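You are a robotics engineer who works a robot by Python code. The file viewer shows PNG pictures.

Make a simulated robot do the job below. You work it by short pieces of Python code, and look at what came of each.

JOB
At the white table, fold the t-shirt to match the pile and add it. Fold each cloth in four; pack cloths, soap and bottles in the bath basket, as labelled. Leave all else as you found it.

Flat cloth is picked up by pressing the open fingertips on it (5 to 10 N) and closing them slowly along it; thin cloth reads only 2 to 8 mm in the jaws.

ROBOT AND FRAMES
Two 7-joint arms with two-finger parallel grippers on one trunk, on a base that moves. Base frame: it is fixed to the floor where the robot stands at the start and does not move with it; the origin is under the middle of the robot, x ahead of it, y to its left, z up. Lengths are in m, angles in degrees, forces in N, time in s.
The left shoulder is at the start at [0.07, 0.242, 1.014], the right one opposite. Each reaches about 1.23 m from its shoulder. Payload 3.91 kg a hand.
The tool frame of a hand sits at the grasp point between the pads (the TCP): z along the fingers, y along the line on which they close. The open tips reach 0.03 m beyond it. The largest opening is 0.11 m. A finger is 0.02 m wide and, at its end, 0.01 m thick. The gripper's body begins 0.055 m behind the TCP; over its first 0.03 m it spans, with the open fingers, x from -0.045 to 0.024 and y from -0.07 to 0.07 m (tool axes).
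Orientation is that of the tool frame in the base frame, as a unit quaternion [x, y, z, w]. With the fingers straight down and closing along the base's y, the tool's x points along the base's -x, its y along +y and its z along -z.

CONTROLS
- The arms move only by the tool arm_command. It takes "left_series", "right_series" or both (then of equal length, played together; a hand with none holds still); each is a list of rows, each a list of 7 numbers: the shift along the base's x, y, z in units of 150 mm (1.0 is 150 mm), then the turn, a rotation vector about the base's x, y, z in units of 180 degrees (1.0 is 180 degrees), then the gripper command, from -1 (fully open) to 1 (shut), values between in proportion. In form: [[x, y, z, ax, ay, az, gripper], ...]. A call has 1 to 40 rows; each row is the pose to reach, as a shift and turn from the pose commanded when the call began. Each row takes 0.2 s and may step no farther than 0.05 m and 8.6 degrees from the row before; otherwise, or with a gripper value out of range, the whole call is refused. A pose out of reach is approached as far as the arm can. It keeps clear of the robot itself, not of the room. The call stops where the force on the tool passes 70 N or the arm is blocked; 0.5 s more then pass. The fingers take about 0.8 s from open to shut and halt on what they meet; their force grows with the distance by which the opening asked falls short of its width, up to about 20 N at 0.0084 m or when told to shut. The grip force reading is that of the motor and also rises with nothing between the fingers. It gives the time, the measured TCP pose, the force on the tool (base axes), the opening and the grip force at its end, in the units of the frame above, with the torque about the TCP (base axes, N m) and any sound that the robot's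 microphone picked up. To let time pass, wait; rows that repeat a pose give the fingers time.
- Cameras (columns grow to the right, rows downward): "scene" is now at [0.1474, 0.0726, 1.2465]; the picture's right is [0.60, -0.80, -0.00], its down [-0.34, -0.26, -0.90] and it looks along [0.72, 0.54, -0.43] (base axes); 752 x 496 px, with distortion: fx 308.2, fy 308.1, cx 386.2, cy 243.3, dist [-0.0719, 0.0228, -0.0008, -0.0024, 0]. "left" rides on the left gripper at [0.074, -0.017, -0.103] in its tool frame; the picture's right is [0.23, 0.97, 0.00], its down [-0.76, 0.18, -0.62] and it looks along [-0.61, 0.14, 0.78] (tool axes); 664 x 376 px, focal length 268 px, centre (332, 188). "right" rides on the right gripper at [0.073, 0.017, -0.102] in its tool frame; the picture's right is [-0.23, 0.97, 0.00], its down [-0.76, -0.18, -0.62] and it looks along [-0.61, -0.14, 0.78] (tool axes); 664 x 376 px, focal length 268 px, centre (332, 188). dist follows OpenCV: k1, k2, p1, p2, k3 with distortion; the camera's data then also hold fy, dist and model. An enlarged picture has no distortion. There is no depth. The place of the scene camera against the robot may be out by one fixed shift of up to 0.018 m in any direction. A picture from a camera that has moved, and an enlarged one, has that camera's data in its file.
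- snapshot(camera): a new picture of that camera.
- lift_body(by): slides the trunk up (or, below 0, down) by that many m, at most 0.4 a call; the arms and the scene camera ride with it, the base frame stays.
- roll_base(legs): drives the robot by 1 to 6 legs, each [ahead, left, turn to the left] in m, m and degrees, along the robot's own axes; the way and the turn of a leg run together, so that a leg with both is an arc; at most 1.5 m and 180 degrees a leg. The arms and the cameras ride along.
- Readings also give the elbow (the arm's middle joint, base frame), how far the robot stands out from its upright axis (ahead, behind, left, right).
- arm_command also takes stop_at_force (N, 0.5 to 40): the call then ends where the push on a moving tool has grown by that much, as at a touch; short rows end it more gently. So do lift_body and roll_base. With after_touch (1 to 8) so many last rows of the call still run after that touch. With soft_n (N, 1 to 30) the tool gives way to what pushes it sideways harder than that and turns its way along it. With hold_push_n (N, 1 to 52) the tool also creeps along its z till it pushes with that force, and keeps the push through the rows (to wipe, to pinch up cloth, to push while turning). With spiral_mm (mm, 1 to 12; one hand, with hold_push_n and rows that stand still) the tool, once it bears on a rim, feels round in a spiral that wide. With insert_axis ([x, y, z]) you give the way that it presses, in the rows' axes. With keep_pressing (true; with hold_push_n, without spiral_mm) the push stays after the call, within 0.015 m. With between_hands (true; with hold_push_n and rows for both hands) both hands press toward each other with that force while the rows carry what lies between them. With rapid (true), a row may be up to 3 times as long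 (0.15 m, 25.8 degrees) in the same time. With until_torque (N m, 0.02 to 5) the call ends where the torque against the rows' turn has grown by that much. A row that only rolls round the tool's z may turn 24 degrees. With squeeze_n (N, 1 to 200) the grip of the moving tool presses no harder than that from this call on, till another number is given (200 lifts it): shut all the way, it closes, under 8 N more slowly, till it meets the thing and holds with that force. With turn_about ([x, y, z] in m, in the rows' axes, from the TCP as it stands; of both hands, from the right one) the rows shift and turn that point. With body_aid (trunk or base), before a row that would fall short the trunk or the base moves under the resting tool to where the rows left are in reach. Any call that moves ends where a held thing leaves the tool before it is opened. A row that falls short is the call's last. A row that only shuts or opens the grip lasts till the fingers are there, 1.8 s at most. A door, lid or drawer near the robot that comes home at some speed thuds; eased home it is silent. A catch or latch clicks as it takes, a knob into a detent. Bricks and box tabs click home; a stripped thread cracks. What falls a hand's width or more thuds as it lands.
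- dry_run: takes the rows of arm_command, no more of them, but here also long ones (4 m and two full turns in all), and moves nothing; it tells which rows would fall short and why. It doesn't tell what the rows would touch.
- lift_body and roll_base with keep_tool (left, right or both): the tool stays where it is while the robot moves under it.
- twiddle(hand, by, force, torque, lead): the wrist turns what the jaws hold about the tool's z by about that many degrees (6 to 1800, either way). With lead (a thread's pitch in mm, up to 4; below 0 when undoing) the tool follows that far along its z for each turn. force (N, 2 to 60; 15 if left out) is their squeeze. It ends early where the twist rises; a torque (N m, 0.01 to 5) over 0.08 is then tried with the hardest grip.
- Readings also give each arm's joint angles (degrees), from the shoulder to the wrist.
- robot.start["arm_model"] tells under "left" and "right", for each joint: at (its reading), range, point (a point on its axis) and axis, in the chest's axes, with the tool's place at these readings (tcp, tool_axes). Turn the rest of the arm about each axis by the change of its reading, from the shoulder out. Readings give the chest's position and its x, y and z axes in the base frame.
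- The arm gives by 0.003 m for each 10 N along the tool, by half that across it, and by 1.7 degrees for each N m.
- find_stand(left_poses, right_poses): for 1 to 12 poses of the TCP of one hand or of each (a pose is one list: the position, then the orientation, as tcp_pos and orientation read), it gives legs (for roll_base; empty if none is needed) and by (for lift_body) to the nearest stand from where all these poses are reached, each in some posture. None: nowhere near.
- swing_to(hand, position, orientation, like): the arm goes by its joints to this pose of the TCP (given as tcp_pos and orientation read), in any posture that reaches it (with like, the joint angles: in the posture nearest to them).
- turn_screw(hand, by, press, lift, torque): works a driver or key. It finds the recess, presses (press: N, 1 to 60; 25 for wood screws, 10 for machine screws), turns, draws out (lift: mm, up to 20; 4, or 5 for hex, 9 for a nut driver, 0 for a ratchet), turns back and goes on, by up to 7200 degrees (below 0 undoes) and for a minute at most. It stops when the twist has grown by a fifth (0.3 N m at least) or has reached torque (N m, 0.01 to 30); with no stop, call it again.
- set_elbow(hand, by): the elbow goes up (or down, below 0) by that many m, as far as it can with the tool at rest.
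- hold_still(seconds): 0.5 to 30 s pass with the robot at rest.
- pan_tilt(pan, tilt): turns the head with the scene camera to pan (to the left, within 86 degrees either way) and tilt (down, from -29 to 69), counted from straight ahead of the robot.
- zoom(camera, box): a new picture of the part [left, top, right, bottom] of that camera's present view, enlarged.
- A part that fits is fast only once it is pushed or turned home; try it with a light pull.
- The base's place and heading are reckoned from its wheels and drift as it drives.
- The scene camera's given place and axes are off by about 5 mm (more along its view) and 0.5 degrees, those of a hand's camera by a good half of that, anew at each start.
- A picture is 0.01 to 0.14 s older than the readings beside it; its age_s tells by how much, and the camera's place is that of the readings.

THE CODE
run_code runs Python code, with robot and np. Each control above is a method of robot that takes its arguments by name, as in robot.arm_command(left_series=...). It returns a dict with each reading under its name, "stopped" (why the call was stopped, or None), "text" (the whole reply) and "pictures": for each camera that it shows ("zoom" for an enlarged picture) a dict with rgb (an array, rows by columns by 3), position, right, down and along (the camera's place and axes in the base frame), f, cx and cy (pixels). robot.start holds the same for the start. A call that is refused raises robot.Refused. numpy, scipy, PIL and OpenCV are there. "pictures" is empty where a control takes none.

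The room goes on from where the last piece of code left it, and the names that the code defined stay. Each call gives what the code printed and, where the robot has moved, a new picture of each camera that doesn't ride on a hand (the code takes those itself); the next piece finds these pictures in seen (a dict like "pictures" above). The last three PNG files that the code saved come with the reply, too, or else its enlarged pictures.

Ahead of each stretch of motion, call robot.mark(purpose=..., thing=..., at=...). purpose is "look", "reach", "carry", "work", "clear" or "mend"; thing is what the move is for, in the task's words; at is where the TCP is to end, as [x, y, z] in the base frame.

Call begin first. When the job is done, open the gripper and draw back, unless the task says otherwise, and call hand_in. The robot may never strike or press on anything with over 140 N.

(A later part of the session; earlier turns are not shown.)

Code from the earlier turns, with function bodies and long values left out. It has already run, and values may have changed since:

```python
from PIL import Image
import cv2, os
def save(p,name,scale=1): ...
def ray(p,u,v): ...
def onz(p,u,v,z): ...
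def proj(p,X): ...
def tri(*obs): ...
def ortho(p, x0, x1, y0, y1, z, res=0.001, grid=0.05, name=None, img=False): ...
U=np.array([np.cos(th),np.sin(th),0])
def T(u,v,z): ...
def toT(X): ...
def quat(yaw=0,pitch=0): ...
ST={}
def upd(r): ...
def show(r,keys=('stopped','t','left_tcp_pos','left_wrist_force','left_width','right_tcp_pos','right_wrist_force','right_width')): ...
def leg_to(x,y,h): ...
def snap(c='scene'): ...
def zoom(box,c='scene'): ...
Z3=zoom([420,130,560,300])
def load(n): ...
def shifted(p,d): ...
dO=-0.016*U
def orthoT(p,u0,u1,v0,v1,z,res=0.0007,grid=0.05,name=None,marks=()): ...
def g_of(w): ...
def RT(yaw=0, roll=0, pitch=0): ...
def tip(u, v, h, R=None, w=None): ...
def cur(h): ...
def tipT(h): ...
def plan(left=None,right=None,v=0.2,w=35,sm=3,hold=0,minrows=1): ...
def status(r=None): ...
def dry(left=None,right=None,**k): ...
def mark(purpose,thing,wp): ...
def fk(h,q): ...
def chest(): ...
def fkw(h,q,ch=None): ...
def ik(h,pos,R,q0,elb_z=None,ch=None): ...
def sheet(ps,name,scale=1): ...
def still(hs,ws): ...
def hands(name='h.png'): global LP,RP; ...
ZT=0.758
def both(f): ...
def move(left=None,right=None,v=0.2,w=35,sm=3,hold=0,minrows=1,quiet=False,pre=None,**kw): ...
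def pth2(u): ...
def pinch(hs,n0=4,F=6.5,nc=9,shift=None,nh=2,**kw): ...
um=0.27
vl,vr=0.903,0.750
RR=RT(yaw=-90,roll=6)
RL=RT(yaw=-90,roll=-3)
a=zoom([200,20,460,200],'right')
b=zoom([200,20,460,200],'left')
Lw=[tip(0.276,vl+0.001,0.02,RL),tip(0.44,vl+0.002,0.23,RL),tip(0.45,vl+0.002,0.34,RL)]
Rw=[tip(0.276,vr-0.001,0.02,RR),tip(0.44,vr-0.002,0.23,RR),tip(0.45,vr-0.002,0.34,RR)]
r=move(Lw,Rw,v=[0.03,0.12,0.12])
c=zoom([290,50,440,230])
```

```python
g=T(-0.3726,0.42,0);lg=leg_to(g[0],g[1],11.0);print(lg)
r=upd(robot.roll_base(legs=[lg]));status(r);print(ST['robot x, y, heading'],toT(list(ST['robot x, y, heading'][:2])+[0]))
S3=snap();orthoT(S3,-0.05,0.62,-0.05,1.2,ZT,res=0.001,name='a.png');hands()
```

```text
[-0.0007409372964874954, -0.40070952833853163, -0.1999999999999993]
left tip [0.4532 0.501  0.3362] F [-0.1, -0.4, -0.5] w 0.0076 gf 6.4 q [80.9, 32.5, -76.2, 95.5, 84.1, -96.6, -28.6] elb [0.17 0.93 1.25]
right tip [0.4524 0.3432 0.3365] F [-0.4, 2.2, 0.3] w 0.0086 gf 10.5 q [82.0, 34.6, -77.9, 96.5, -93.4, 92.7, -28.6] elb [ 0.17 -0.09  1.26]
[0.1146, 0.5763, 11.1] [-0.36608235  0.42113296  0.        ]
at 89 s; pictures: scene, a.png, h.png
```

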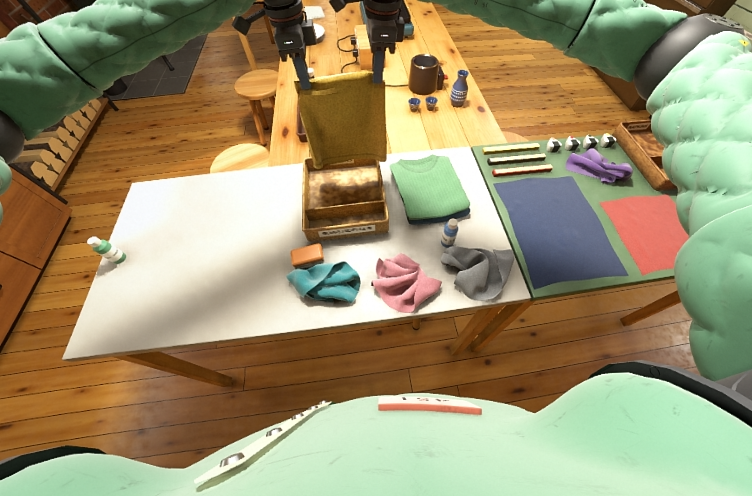

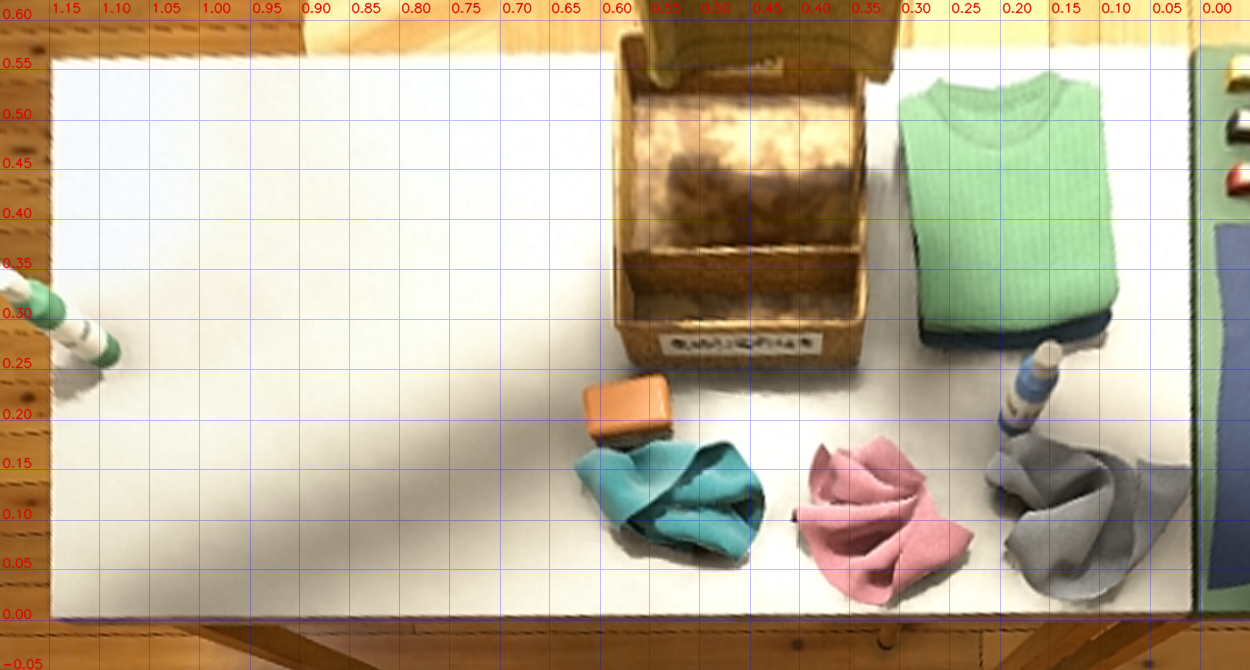

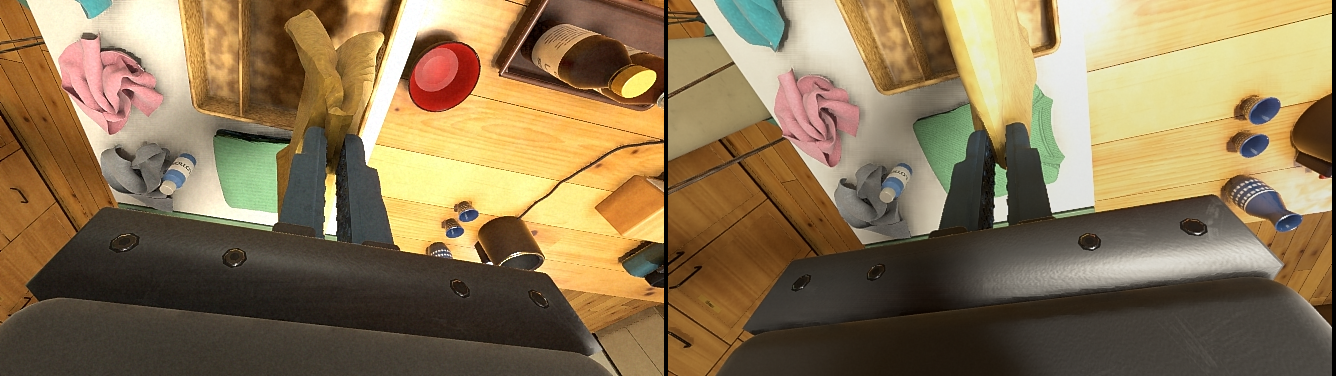

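```python
Zp=zoom([370,135,500,235]);Zs=zoom([285,60,405,180])
CT=zoom([280,245,375,310]);CP=zoom([360,250,455,315]);CG=zoom([430,240,525,305])
a=orthoT(Zp,0.22,0.58,0.02,0.38,0.788,res=0.0006,grid=0.02);b=orthoT(RP,0.22,0.58,0.02,0.38,0.788,res=0.0006,grid=0.02);sheet([a,b],'a.png')
save(Zs,'b.png')
sheet([CT,CP],'c.png')
```

```text
at 89 s; pictures: a.png, b.png, c.png
```

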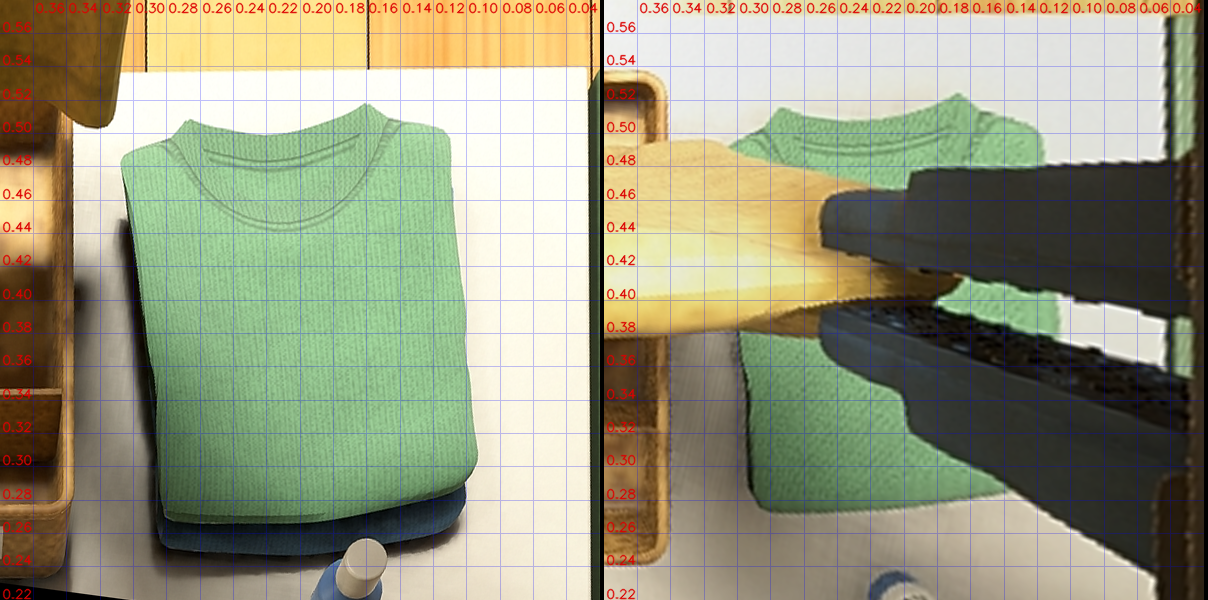

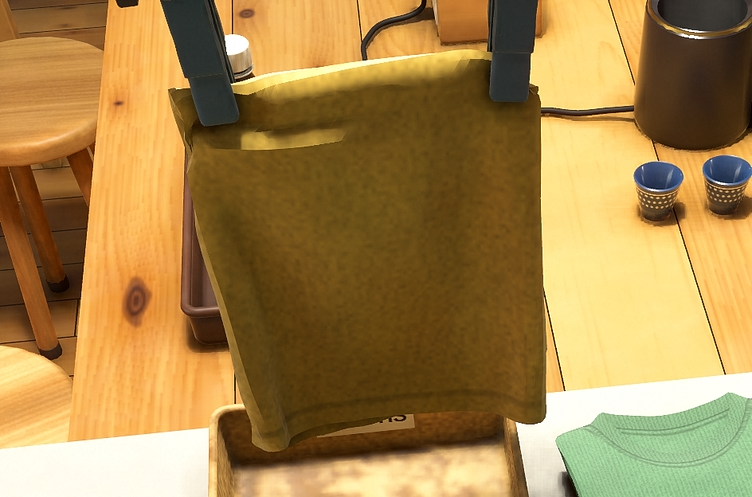

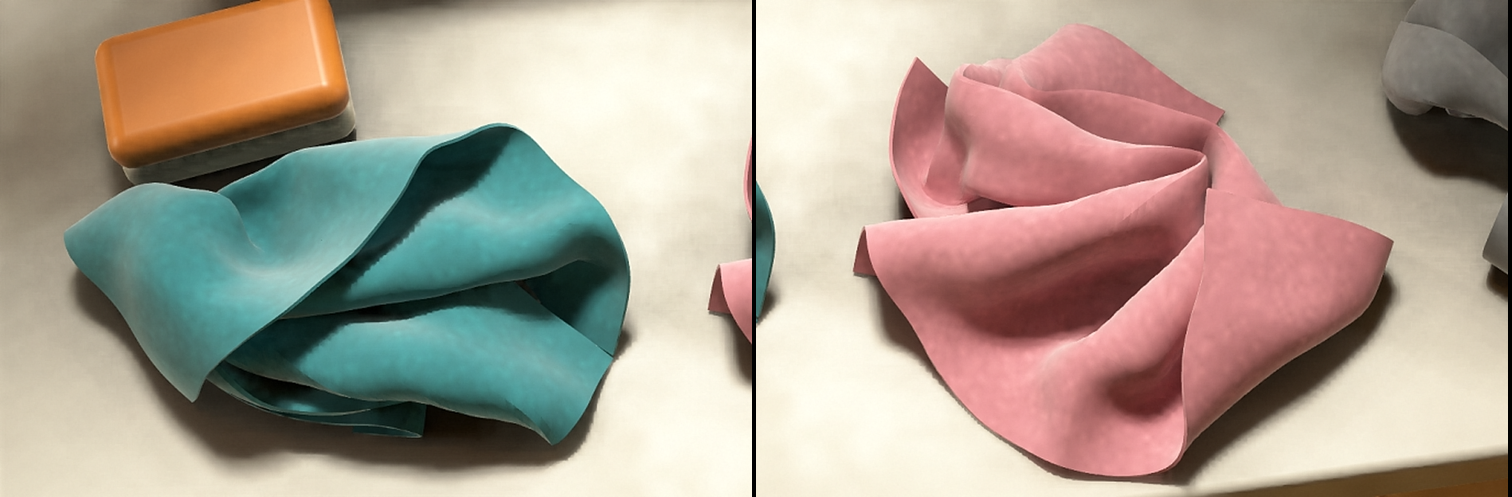

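```python
def onu(p,px,py,u):
    o,d=ray(p,px,py); s=(u-toT(o)[0])/(d@U); x=toT(o+s*d); x[2]-=ZT; return x.round(3)
print(onu(Zs,272,450,0.425),onu(Zs,535,420,0.43),onu(Zs,400,408,0.445),onu(Zs,218,124,0.44))
an=np.radians(4.5); av=np.array([np.cos(an),np.sin(an)]);bv=np.array([-np.sin(an),np.cos(an)]);pc=np.array([0.392,0.1985])
def pair(s,h,pit=0):
    l=pc+s*av+0.079*bv; r_=pc+s*av-0.079*bv
    return tip(l[0],l[1],h,RT(yaw=-90+4.5,roll=-3,pitch=pit)),tip(r_[0],r_[1],h,RT(yaw=-90+4.5,roll=6,pitch=pit))
seq=[pair(0.125,0.335),pair(0.135,0.285),pair(0.12,0.255),pair(0.02,0.16,5),pair(-0.09,0.056,12),pair(-0.099,0.046,12)]
dry([a for a,b in seq],[b for a,b in seq],v=0.12)
mark('carry','t-shirt',seq[-1][0])
r=move([a for a,b in seq[:2]],[b for a,b in seq[:2]],v=[0.13,0.08],sm=4)
hands(); c=zoom([360,60,520,240]);save(c,'c.png')
```

```text
[0.425 0.517 0.104] [0.43  0.33  0.104] [0.445 0.425 0.113] [0.44  0.503 0.333]
28 rows: every row is in reach
left tip [0.5191 0.2878 0.2856] F [0.1, -0.4, -0.3] w 0.0076 gf 6.4 q [80.8, 9.5, -79.6, 72.4, 79.7, -92.5, -24.2] elb [0.23 0.72 1.23]
right tip [0.5319 0.1303 0.2852] F [-0.6, 3.3, -0.1] w 0.0086 gf 10.7 q [78.9, 45.0, -77.1, 85.0, -94.3, 89.7, -55.4] elb [ 0.11 -0.17  1.24]
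at 93 s; pictures: scene, h.png, c.png
```

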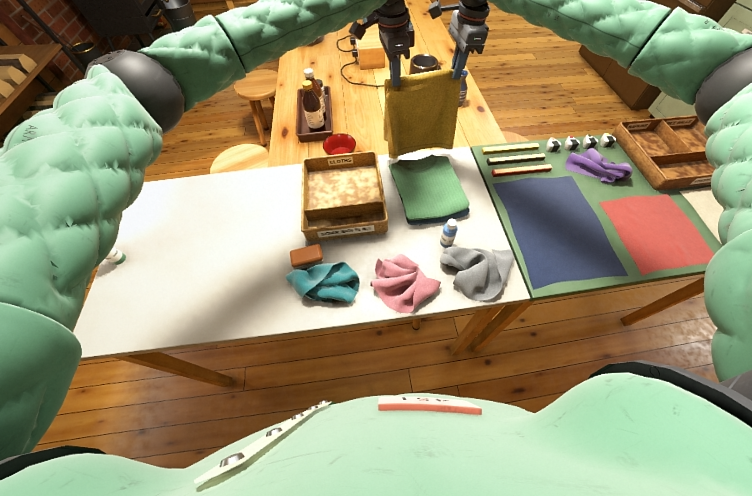

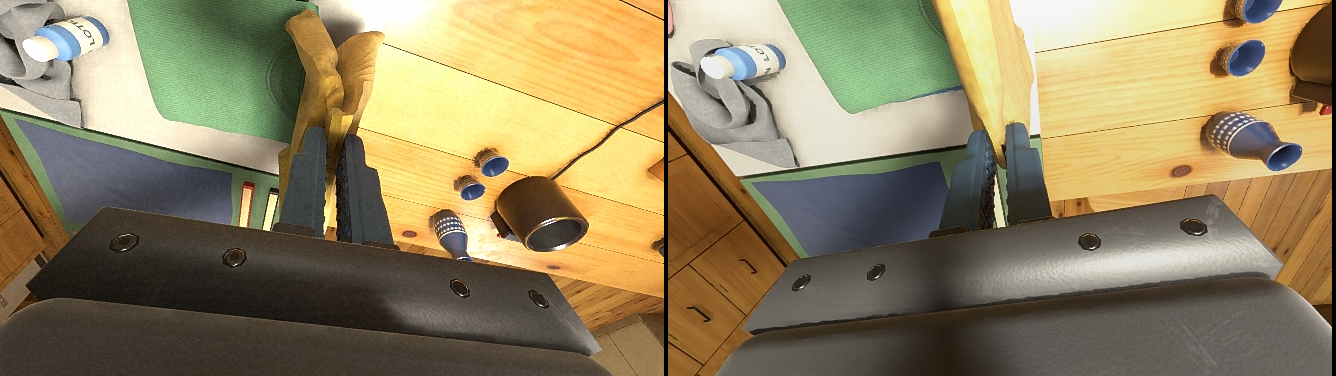

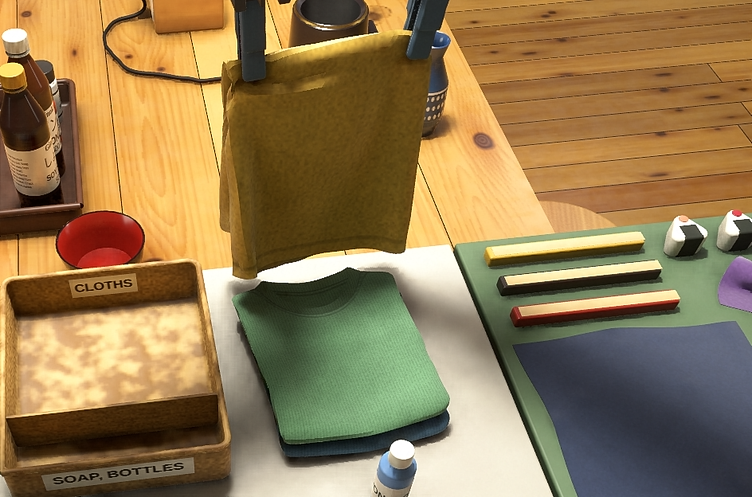

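```python
seq=[pair(0.146,0.256),pair(0.103,0.238),pair(0.018,0.16,5),pair(-0.088,0.058,12),pair(-0.096,0.048,12)]
r=move([a for a,b in seq],[b for a,b in seq],v=[0.06,0.07,0.08,0.08,0.03])
hands(); c=zoom([360,110,520,260]);save(c,'c.png')
```

```text
left tip [0.2916 0.2698 0.0511] F [3.0, 0.6, 8.4] w 0.0086 gf 8.8 q [65.0, 15.6, -93.4, 101.6, 51.1, -81.7, 3.8] elb [0.18 0.78 1.09]
right tip [0.304  0.1126 0.052 ] F [3.1, 3.9, 8.5] w 0.0086 gf 20.2 q [58.0, 62.7, -84.2, 115.1, -120.9, 63.9, -36.8] elb [-0.06 -0.28  1.17]
at 99 s; pictures: scene, h.png, c.png
```

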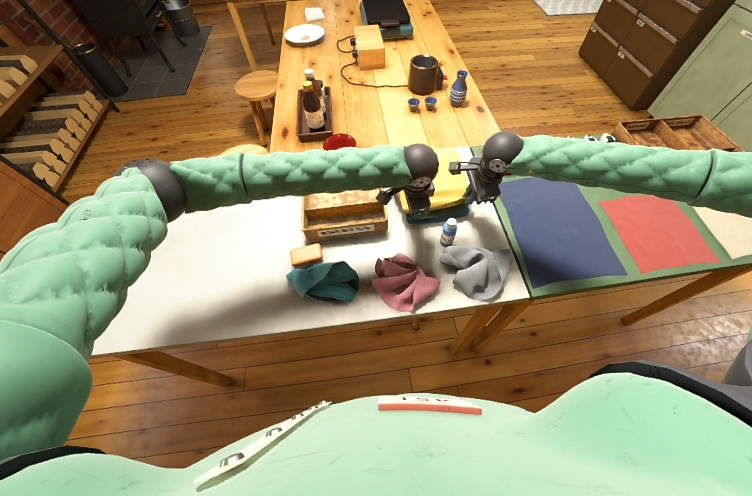

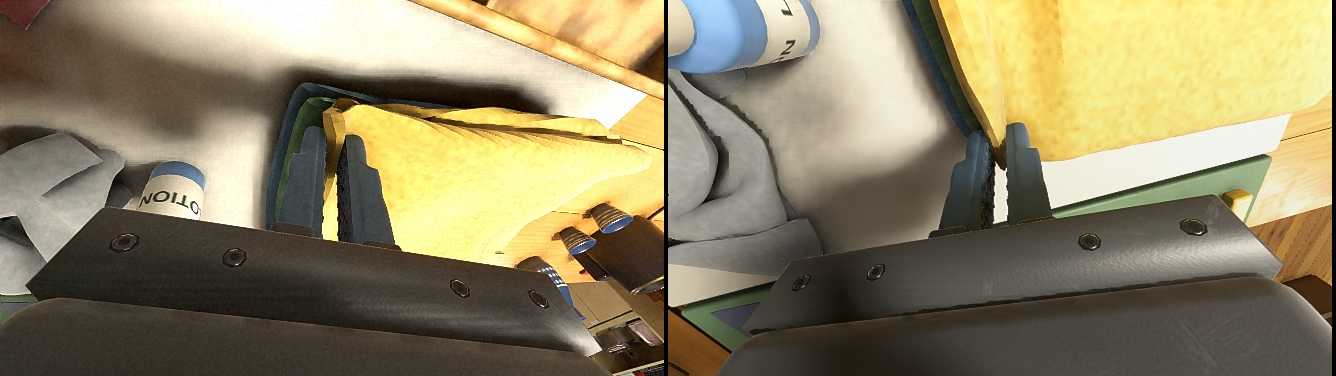

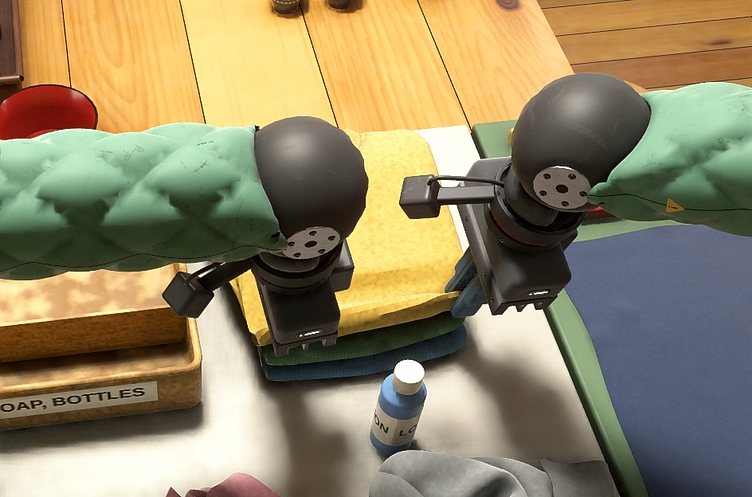

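```python
a=orthoT(c,0.22,0.60,0.02,0.38,0.802,res=0.0006,grid=0.02);b=orthoT(LP,0.22,0.60,0.02,0.38,0.802,res=0.0006,grid=0.02);sheet([a,b],'a.png')
a=zoom([250,50,664,290],'left');b=zoom([200,0,664,260],'right');sheet([a,b],'d.png')
```

```text
at 99 s; pictures: a.png, d.png
```

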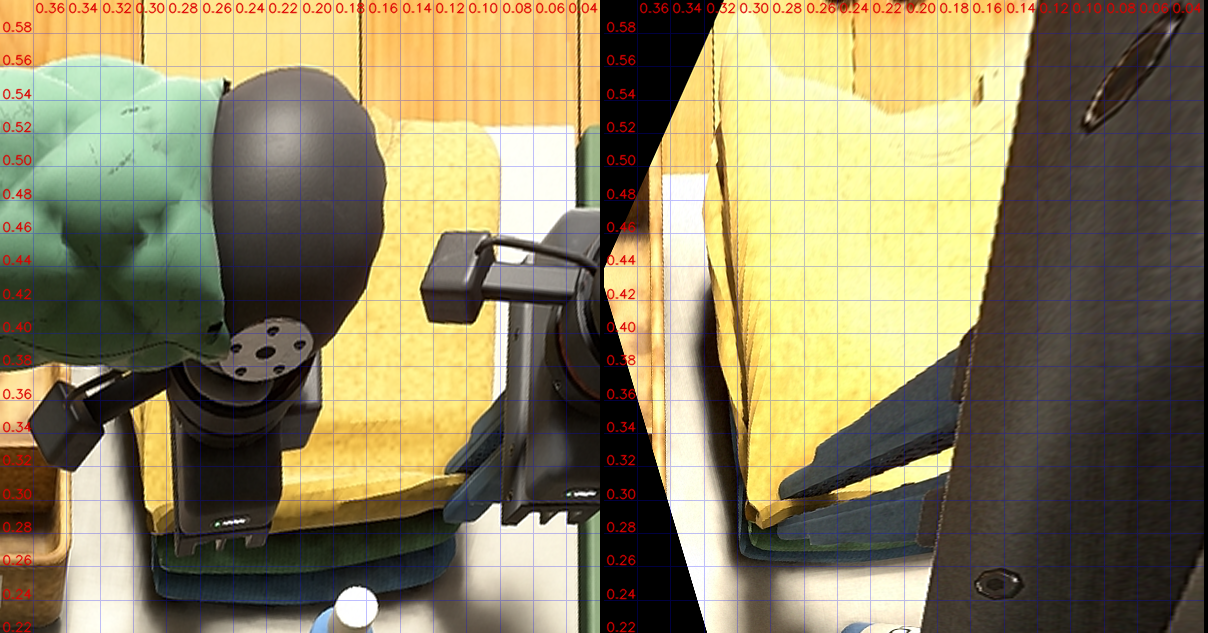

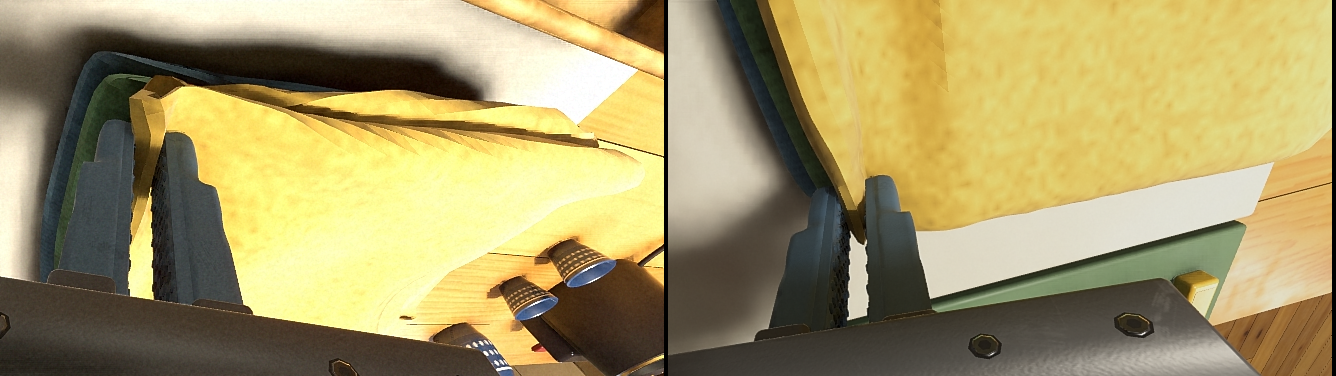

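```python
seq=[pair(-0.099,0.057,12),pair(-0.107,0.055,12)]
r=move([a for a,b in seq],[b for a,b in seq],v=0.03,sm=2)
Lw=[pair(-0.112,0.10,12)[0][:2]+(0.03,),tip(0.22,0.33,0.22,RT(yaw=-60),w=0.045),tip(0.10,0.40,0.25,RT(yaw=-45))]
Rw=[pair(-0.112,0.10,12)[1][:2]+(0.03,),tip(0.24,0.06,0.22,RT(yaw=-60),w=0.045),tip(0.10,-0.02,0.24,RT(yaw=0))]
dry(Lw,Rw)
save(CG,'c.png',2)
```

```text
left tip [0.2782 0.2689 0.0532] F [2.1, 0.2, 3.3] w 0.0079 gf 7.2 q [65.2, 15.6, -93.9, 102.8, 51.9, -82.3, 5.0] elb [0.18 0.78 1.09]
right tip [0.2906 0.1113 0.0538] F [1.4, 2.6, 4.1] w 0.0083 gf 19.6 q [57.6, 63.5, -84.3, 116.7, -121.6, 64.4, -35.4] elb [-0.06 -0.29  1.17]
17 rows: every row is in reach
at 101 s; pictures: scene, c.png
```

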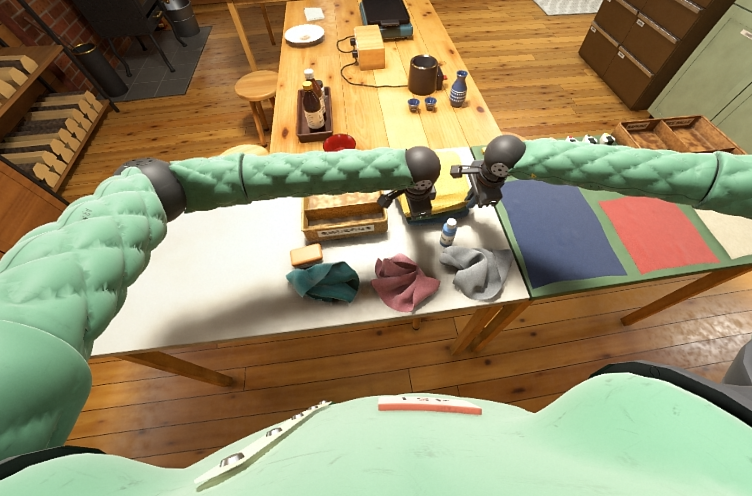

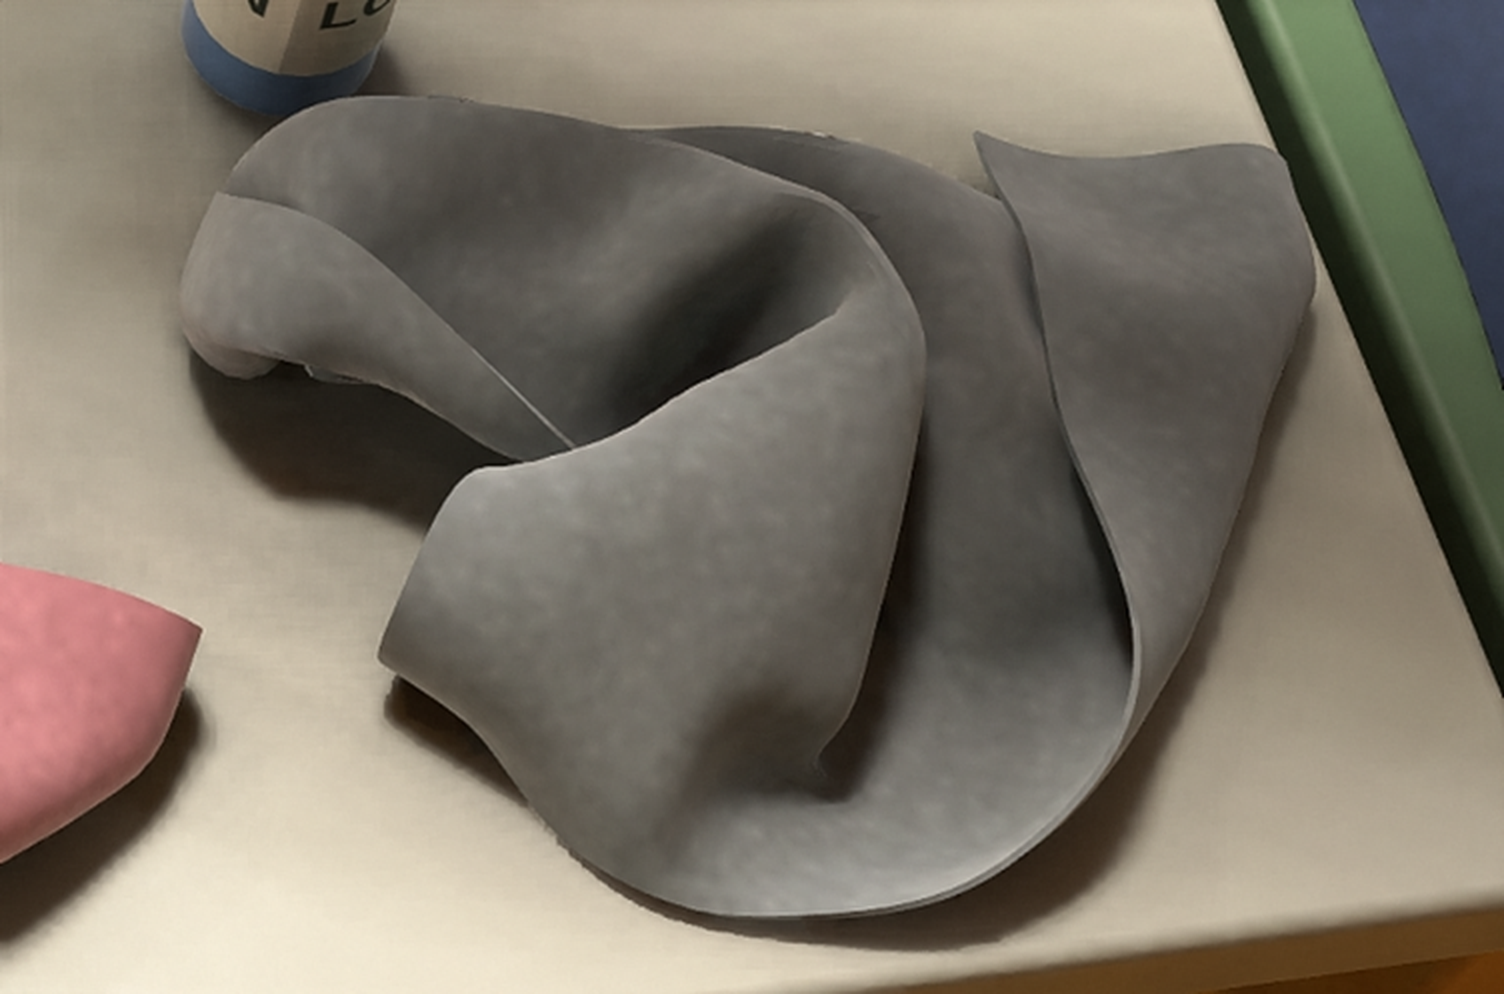

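```python
def crop(p,box,k):
    x0,y0,x1,y1=box; q=dict(p)
    q['rgb']=np.array(Image.fromarray(p['rgb']).crop(box).resize((int((x1-x0)*k),int((y1-y0)*k)),Image.LANCZOS))
    q['f']=p['f']*k; q['cx']=(p['cx']-x0+.5)*k-.5; q['cy']=(p['cy']-y0+.5)*k-.5
    if 'fy' in p:q['fy']=p['fy']*k
    return q
G0=crop(shifted(load('004_zoom'),dO),(400,160,740,410),3)
save(G0,'a.png')
G1=zoom([430,240,525,305]);save(G1,'b.png',1.5)
G2=zoom([0,60,200,230],'left');G3=zoom([0,0,220,220],'right');sheet([G2,G3],'c.png')
```

```text
at 101 s; pictures: a.png, b.png, c.png
```

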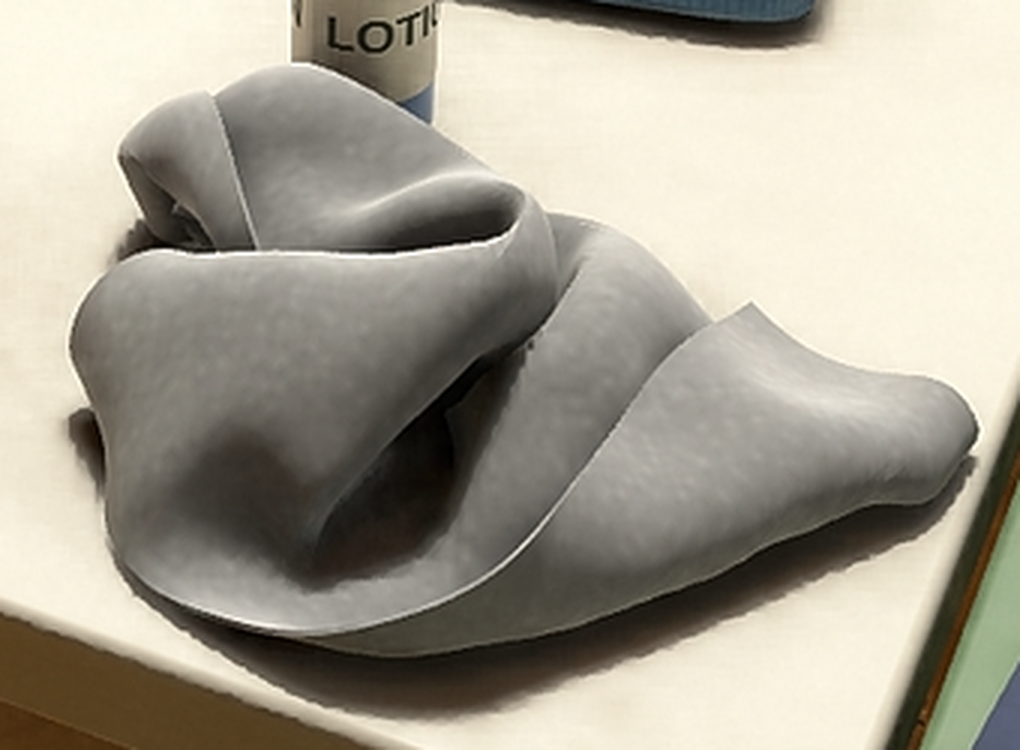

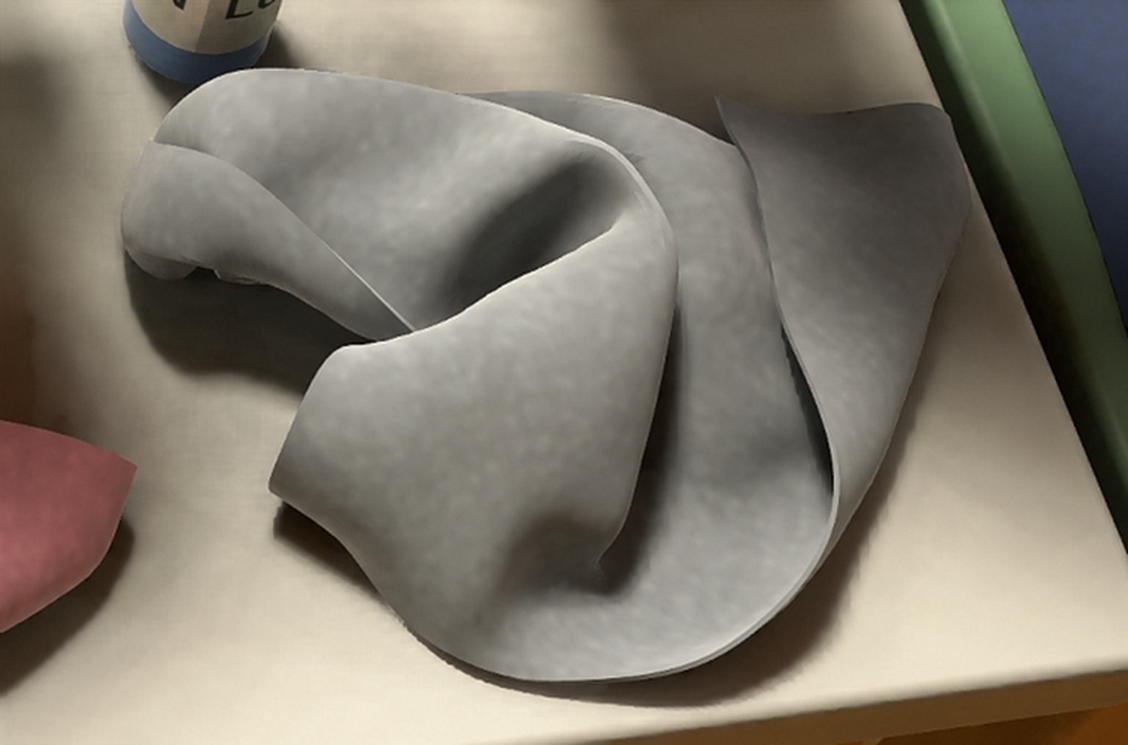

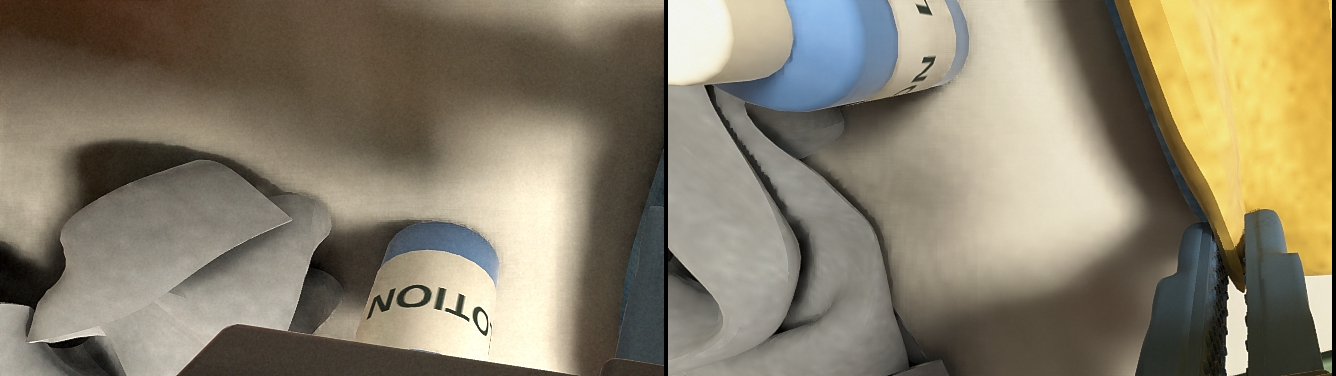

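```python
def TT(X): x=toT(X); x[2]-=ZT; return x.round(4)
def triT(*obs): X,e=tri(*obs); return TT(X),e
print('A',triT((G0,751,302),(G1,717/1.5,95/1.5)))
print('C',triT((G0,209,92),(G1,152/1.5,142/1.5),(G2,291,219)))
print('cross',triT((G0,258,249),(G1,415/1.5,331/1.5)))
print('B?',triT((Z3,693,398),(G1,270/1.5,488/1.5)))
a=crop(Z3,(600,270,752,450),4);b=crop(load('005_left'),(50,100,250,240),4);c=crop(load('006_right'),(480,0,664,150),4)
sheet([a,b],'a.png');save(c,'b.png')
print(sorted(os.listdir('pics'))[-60::2])
```

```text
A (array([0.1599, 0.0632, 0.0035]), [0.0002, 0.0002])
C (array([0.1634, 0.2055, 0.0134]), [0.0029, 0.003, 0.0014])
cross (array([0.0965, 0.1616, 0.0289]), [0.0009, 0.0009])
B? (array([0.0644, 0.2005, 0.0155]), [0.0033, 0.0033])
['110_zoom.json', '111_zoom.json', '112_scene.json', '114_left.json', '115_right.json', '116_zoom.json', '117_scene.json', '119_scene.json', '120_left.json', '121_right.json', '122_scene.json', '123_zoom.json', '124_zoom.json', '125_zoom.json', '126_zoom.json', '127_zoom.json', '130_left.json', '131_right.json', '132_zoom.json', '133_scene.json', '135_left.json', '136_right.json', '137_zoom.json', '138_scene.json', '139_zoom.json', '140_zoom.json', '143_scene.json', '144_zoom.json', '145_zoom.json', '146_zoom.json']
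at 101 s; pictures: a.png, b.png
```

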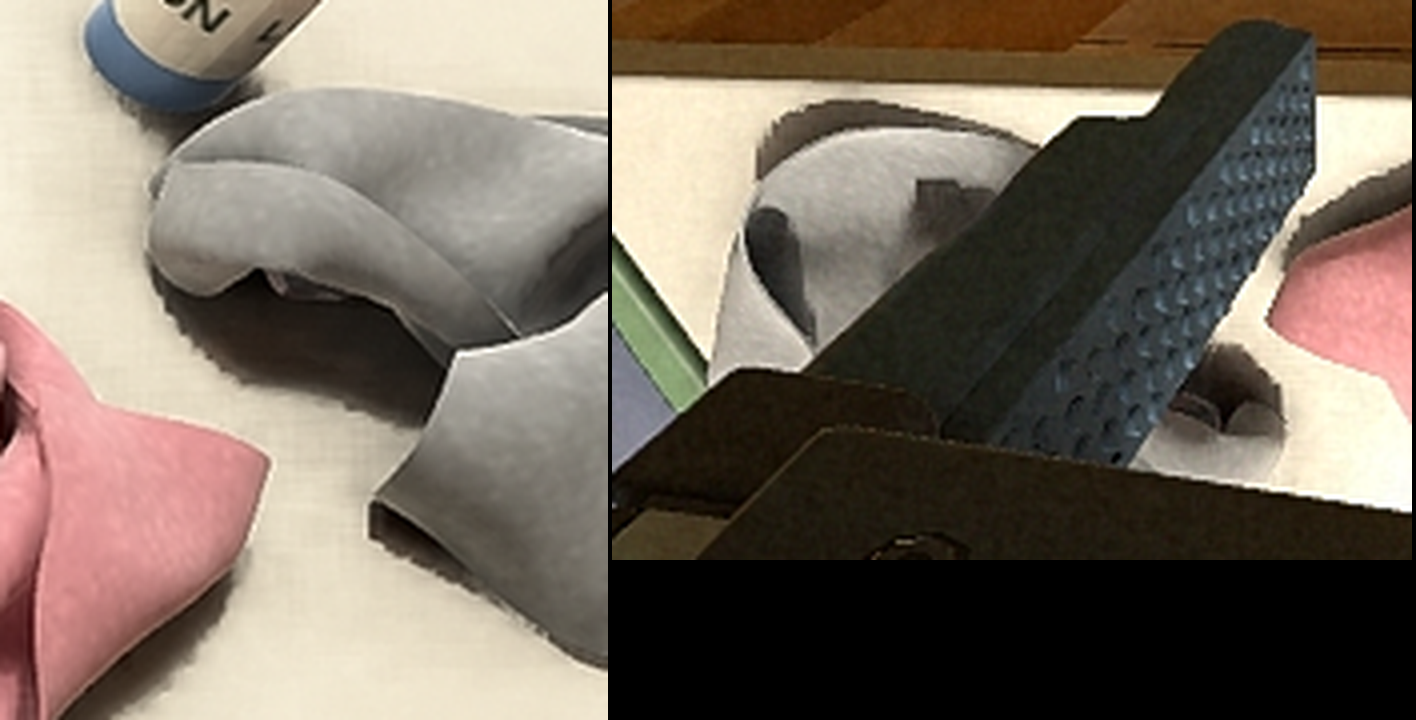

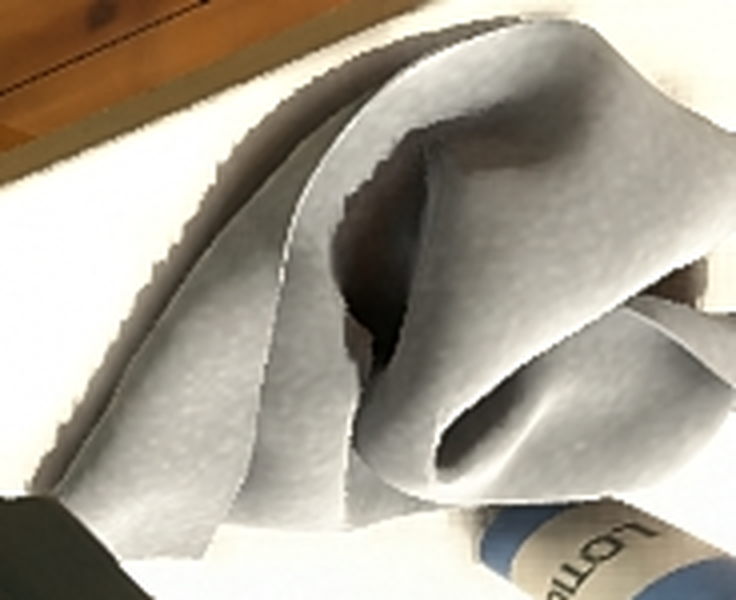

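```python
Lw=[pair(-0.113,0.10,12)[0][:2]+(0.03,),tip(0.24,0.40,0.20,RT(yaw=-75),w=0.05),tip(0.2,0.62,0.22,RT(yaw=-75))]
Rw=[pair(-0.113,0.10,12)[1][:2]+(0.03,),tip(0.22,0.05,0.14,RT(yaw=-60),w=0.04),tip(0.155,0.055,0.07,RT(yaw=-45),w=0.04)]
dry(Lw,Rw,v=[0.08,0.18,0.18])
mark('clear','t-shirt',Rw[-1])
r=move(Lw,Rw,v=[0.08,0.18,0.18],pre=0.024)
hands(); c=zoom([370,130,500,240]);save(c,'c.png')
a=zoom([180,20,480,220],'right');save(a,'d.png',1.5)
```

```text
16 rows: every row is in reach
left tip [0.1994 0.6203 0.2186] F [-0.2, -0.2, -0.2] w 0.05 gf 0.1 q [69.4, 55.1, -81.2, 130.2, 75.7, -91.3, -1.3] elb [0.02 1.09 1.2 ]
right tip [0.1545 0.0546 0.0679] F [-0.1, 1.3, 0.5] w 0.04 gf 0.0 q [58.3, 73.3, -88.7, 126.9, -115.8, 72.8, -76.9] elb [-0.13 -0.33  1.21]
at 106 s; pictures: scene, h.png, c.png, d.png
```

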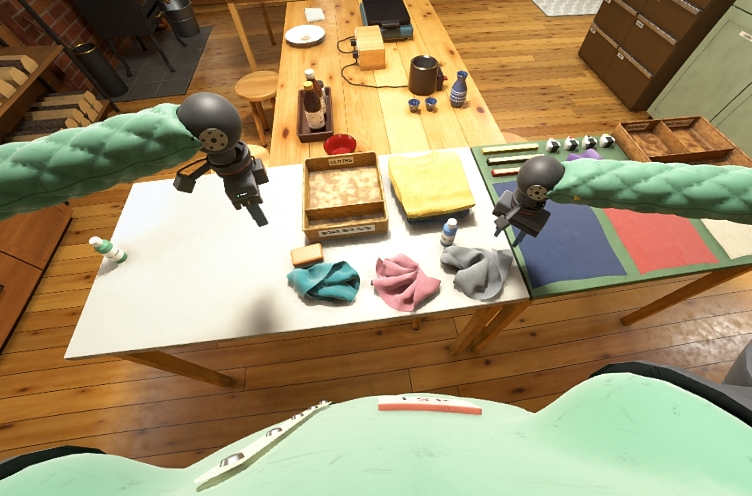

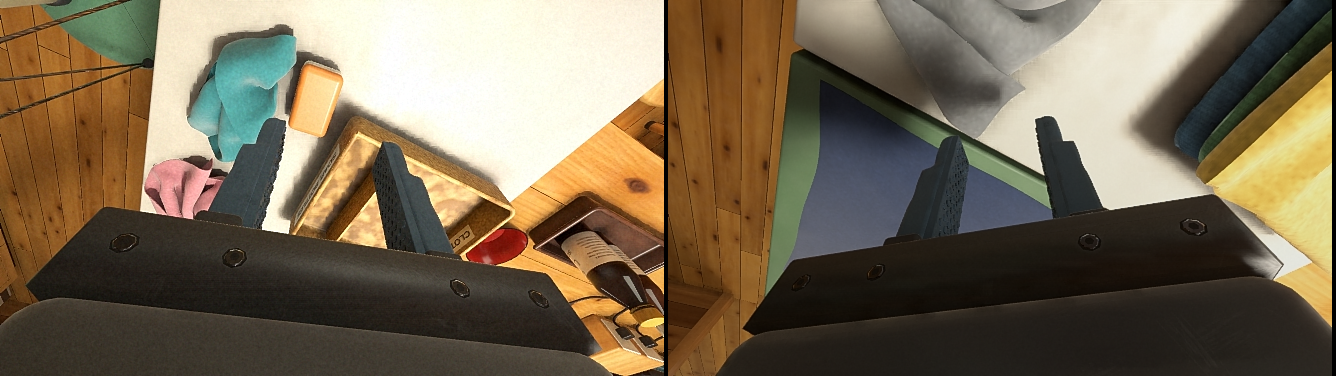

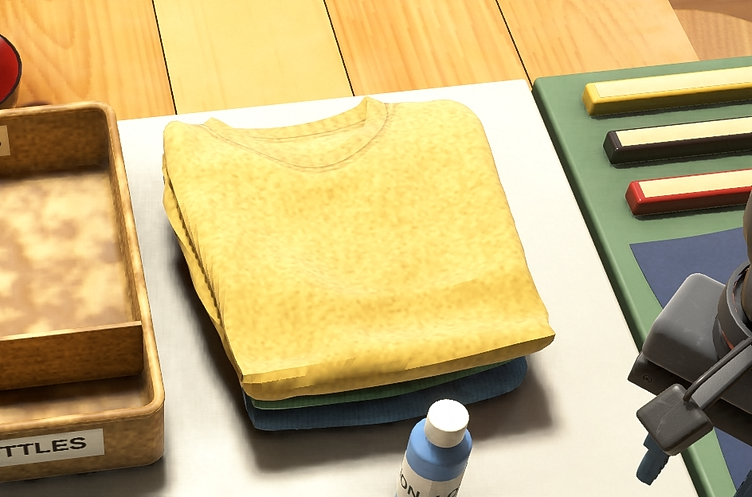

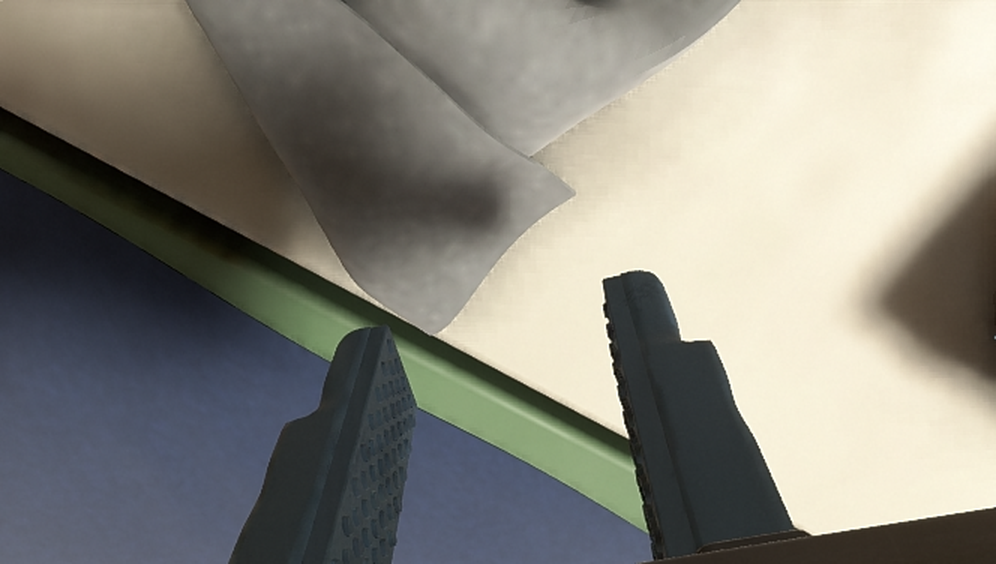

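```python
print('A',triT((a,577/1.5,192/1.5),(G1,717/1.5,95/1.5)),triT((a,577/1.5,192/1.5),(G0,751,302)))
print('fold',triT((a,435/1.5,335/1.5),(G1,948/1.5,112/1.5)))
print('cross',triT((a,530/1.5,157/1.5),(G1,737/1.5,148/1.5)))
i1=orthoT(c,0.22,0.58,0.02,0.38,0.808,res=0.0006,grid=0.02)
i2=orthoT(a,0.06,0.22,-0.02,0.14,ZT+0.008,res=0.00027,grid=0.02)
sheet([i1,i2],'a.png')
```

```text
A (array([0.1579, 0.0723, 0.0137]), [0.0055, 0.0055]) (array([ 0.1682,  0.0686, -0.0054]), [0.0038, 0.0038])
fold (array([ 0.1555,  0.0054, -0.013 ]), [0.0045, 0.0045])
cross (array([0.1442, 0.0718, 0.011 ]), [0.006, 0.006])
at 106 s; pictures: a.png
```

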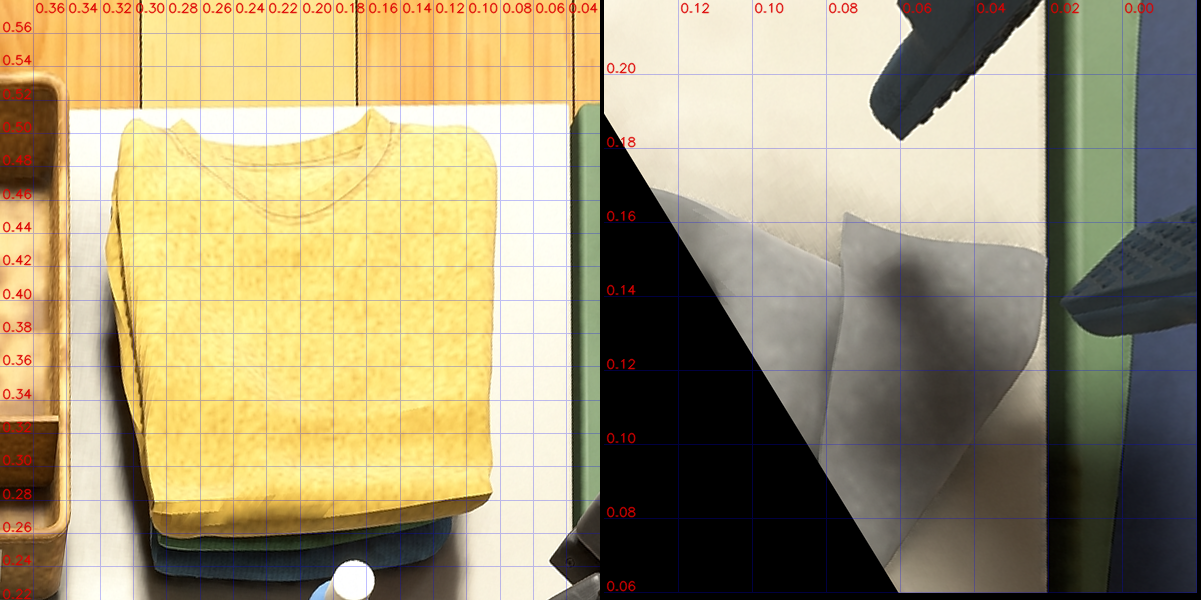

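```python
Y1=zoom([380,145,450,225]);Y2=zoom([420,145,490,225]);sheet([Y1,Y2],'a.png')
Y3=zoom([430,0,664,260],'right');save(Y3,'b.png')
```

```text
at 106 s; pictures: a.png, b.png
```

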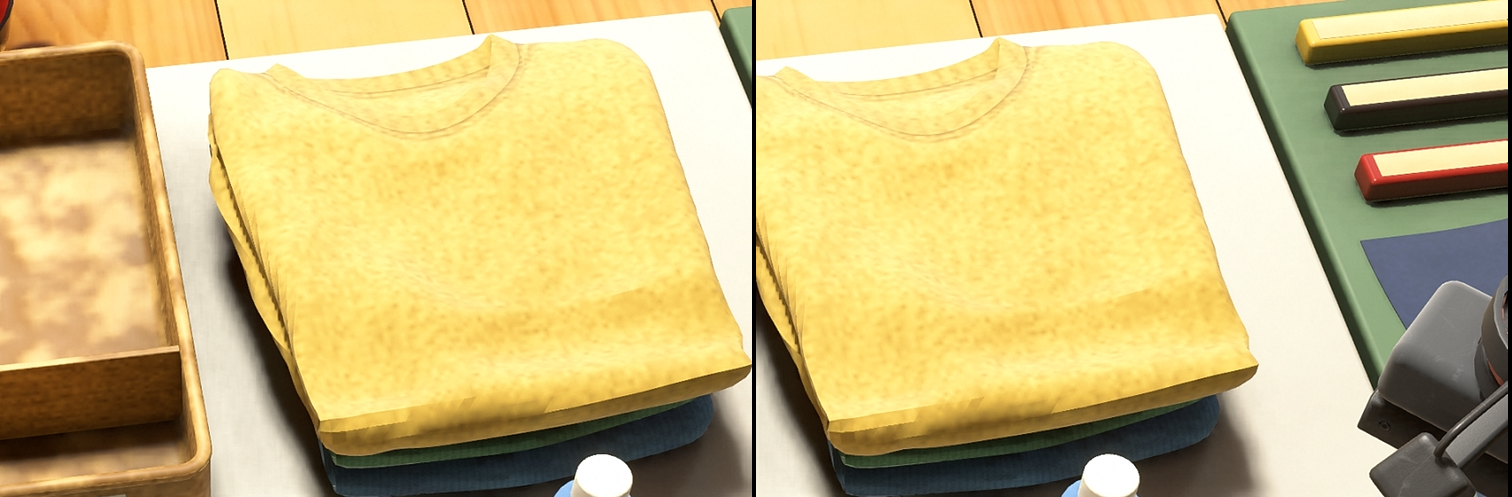

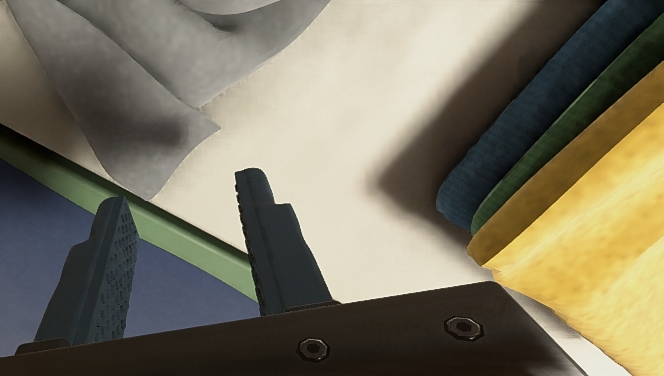

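```python
q1=crop(load('136_right'),(40,80,160,200),6);q2=crop(load('131_right'),(50,100,170,200),6)
sheet([q1,q2],'a.png')
for q in (q1,q2): print(proj(q,T(0.163,0.074,ZT+0.006)))
```

```text
[[641.5218834  806.78176998]]
[[432.14994079 236.23177221]]
at 106 s; pictures: a.png
```

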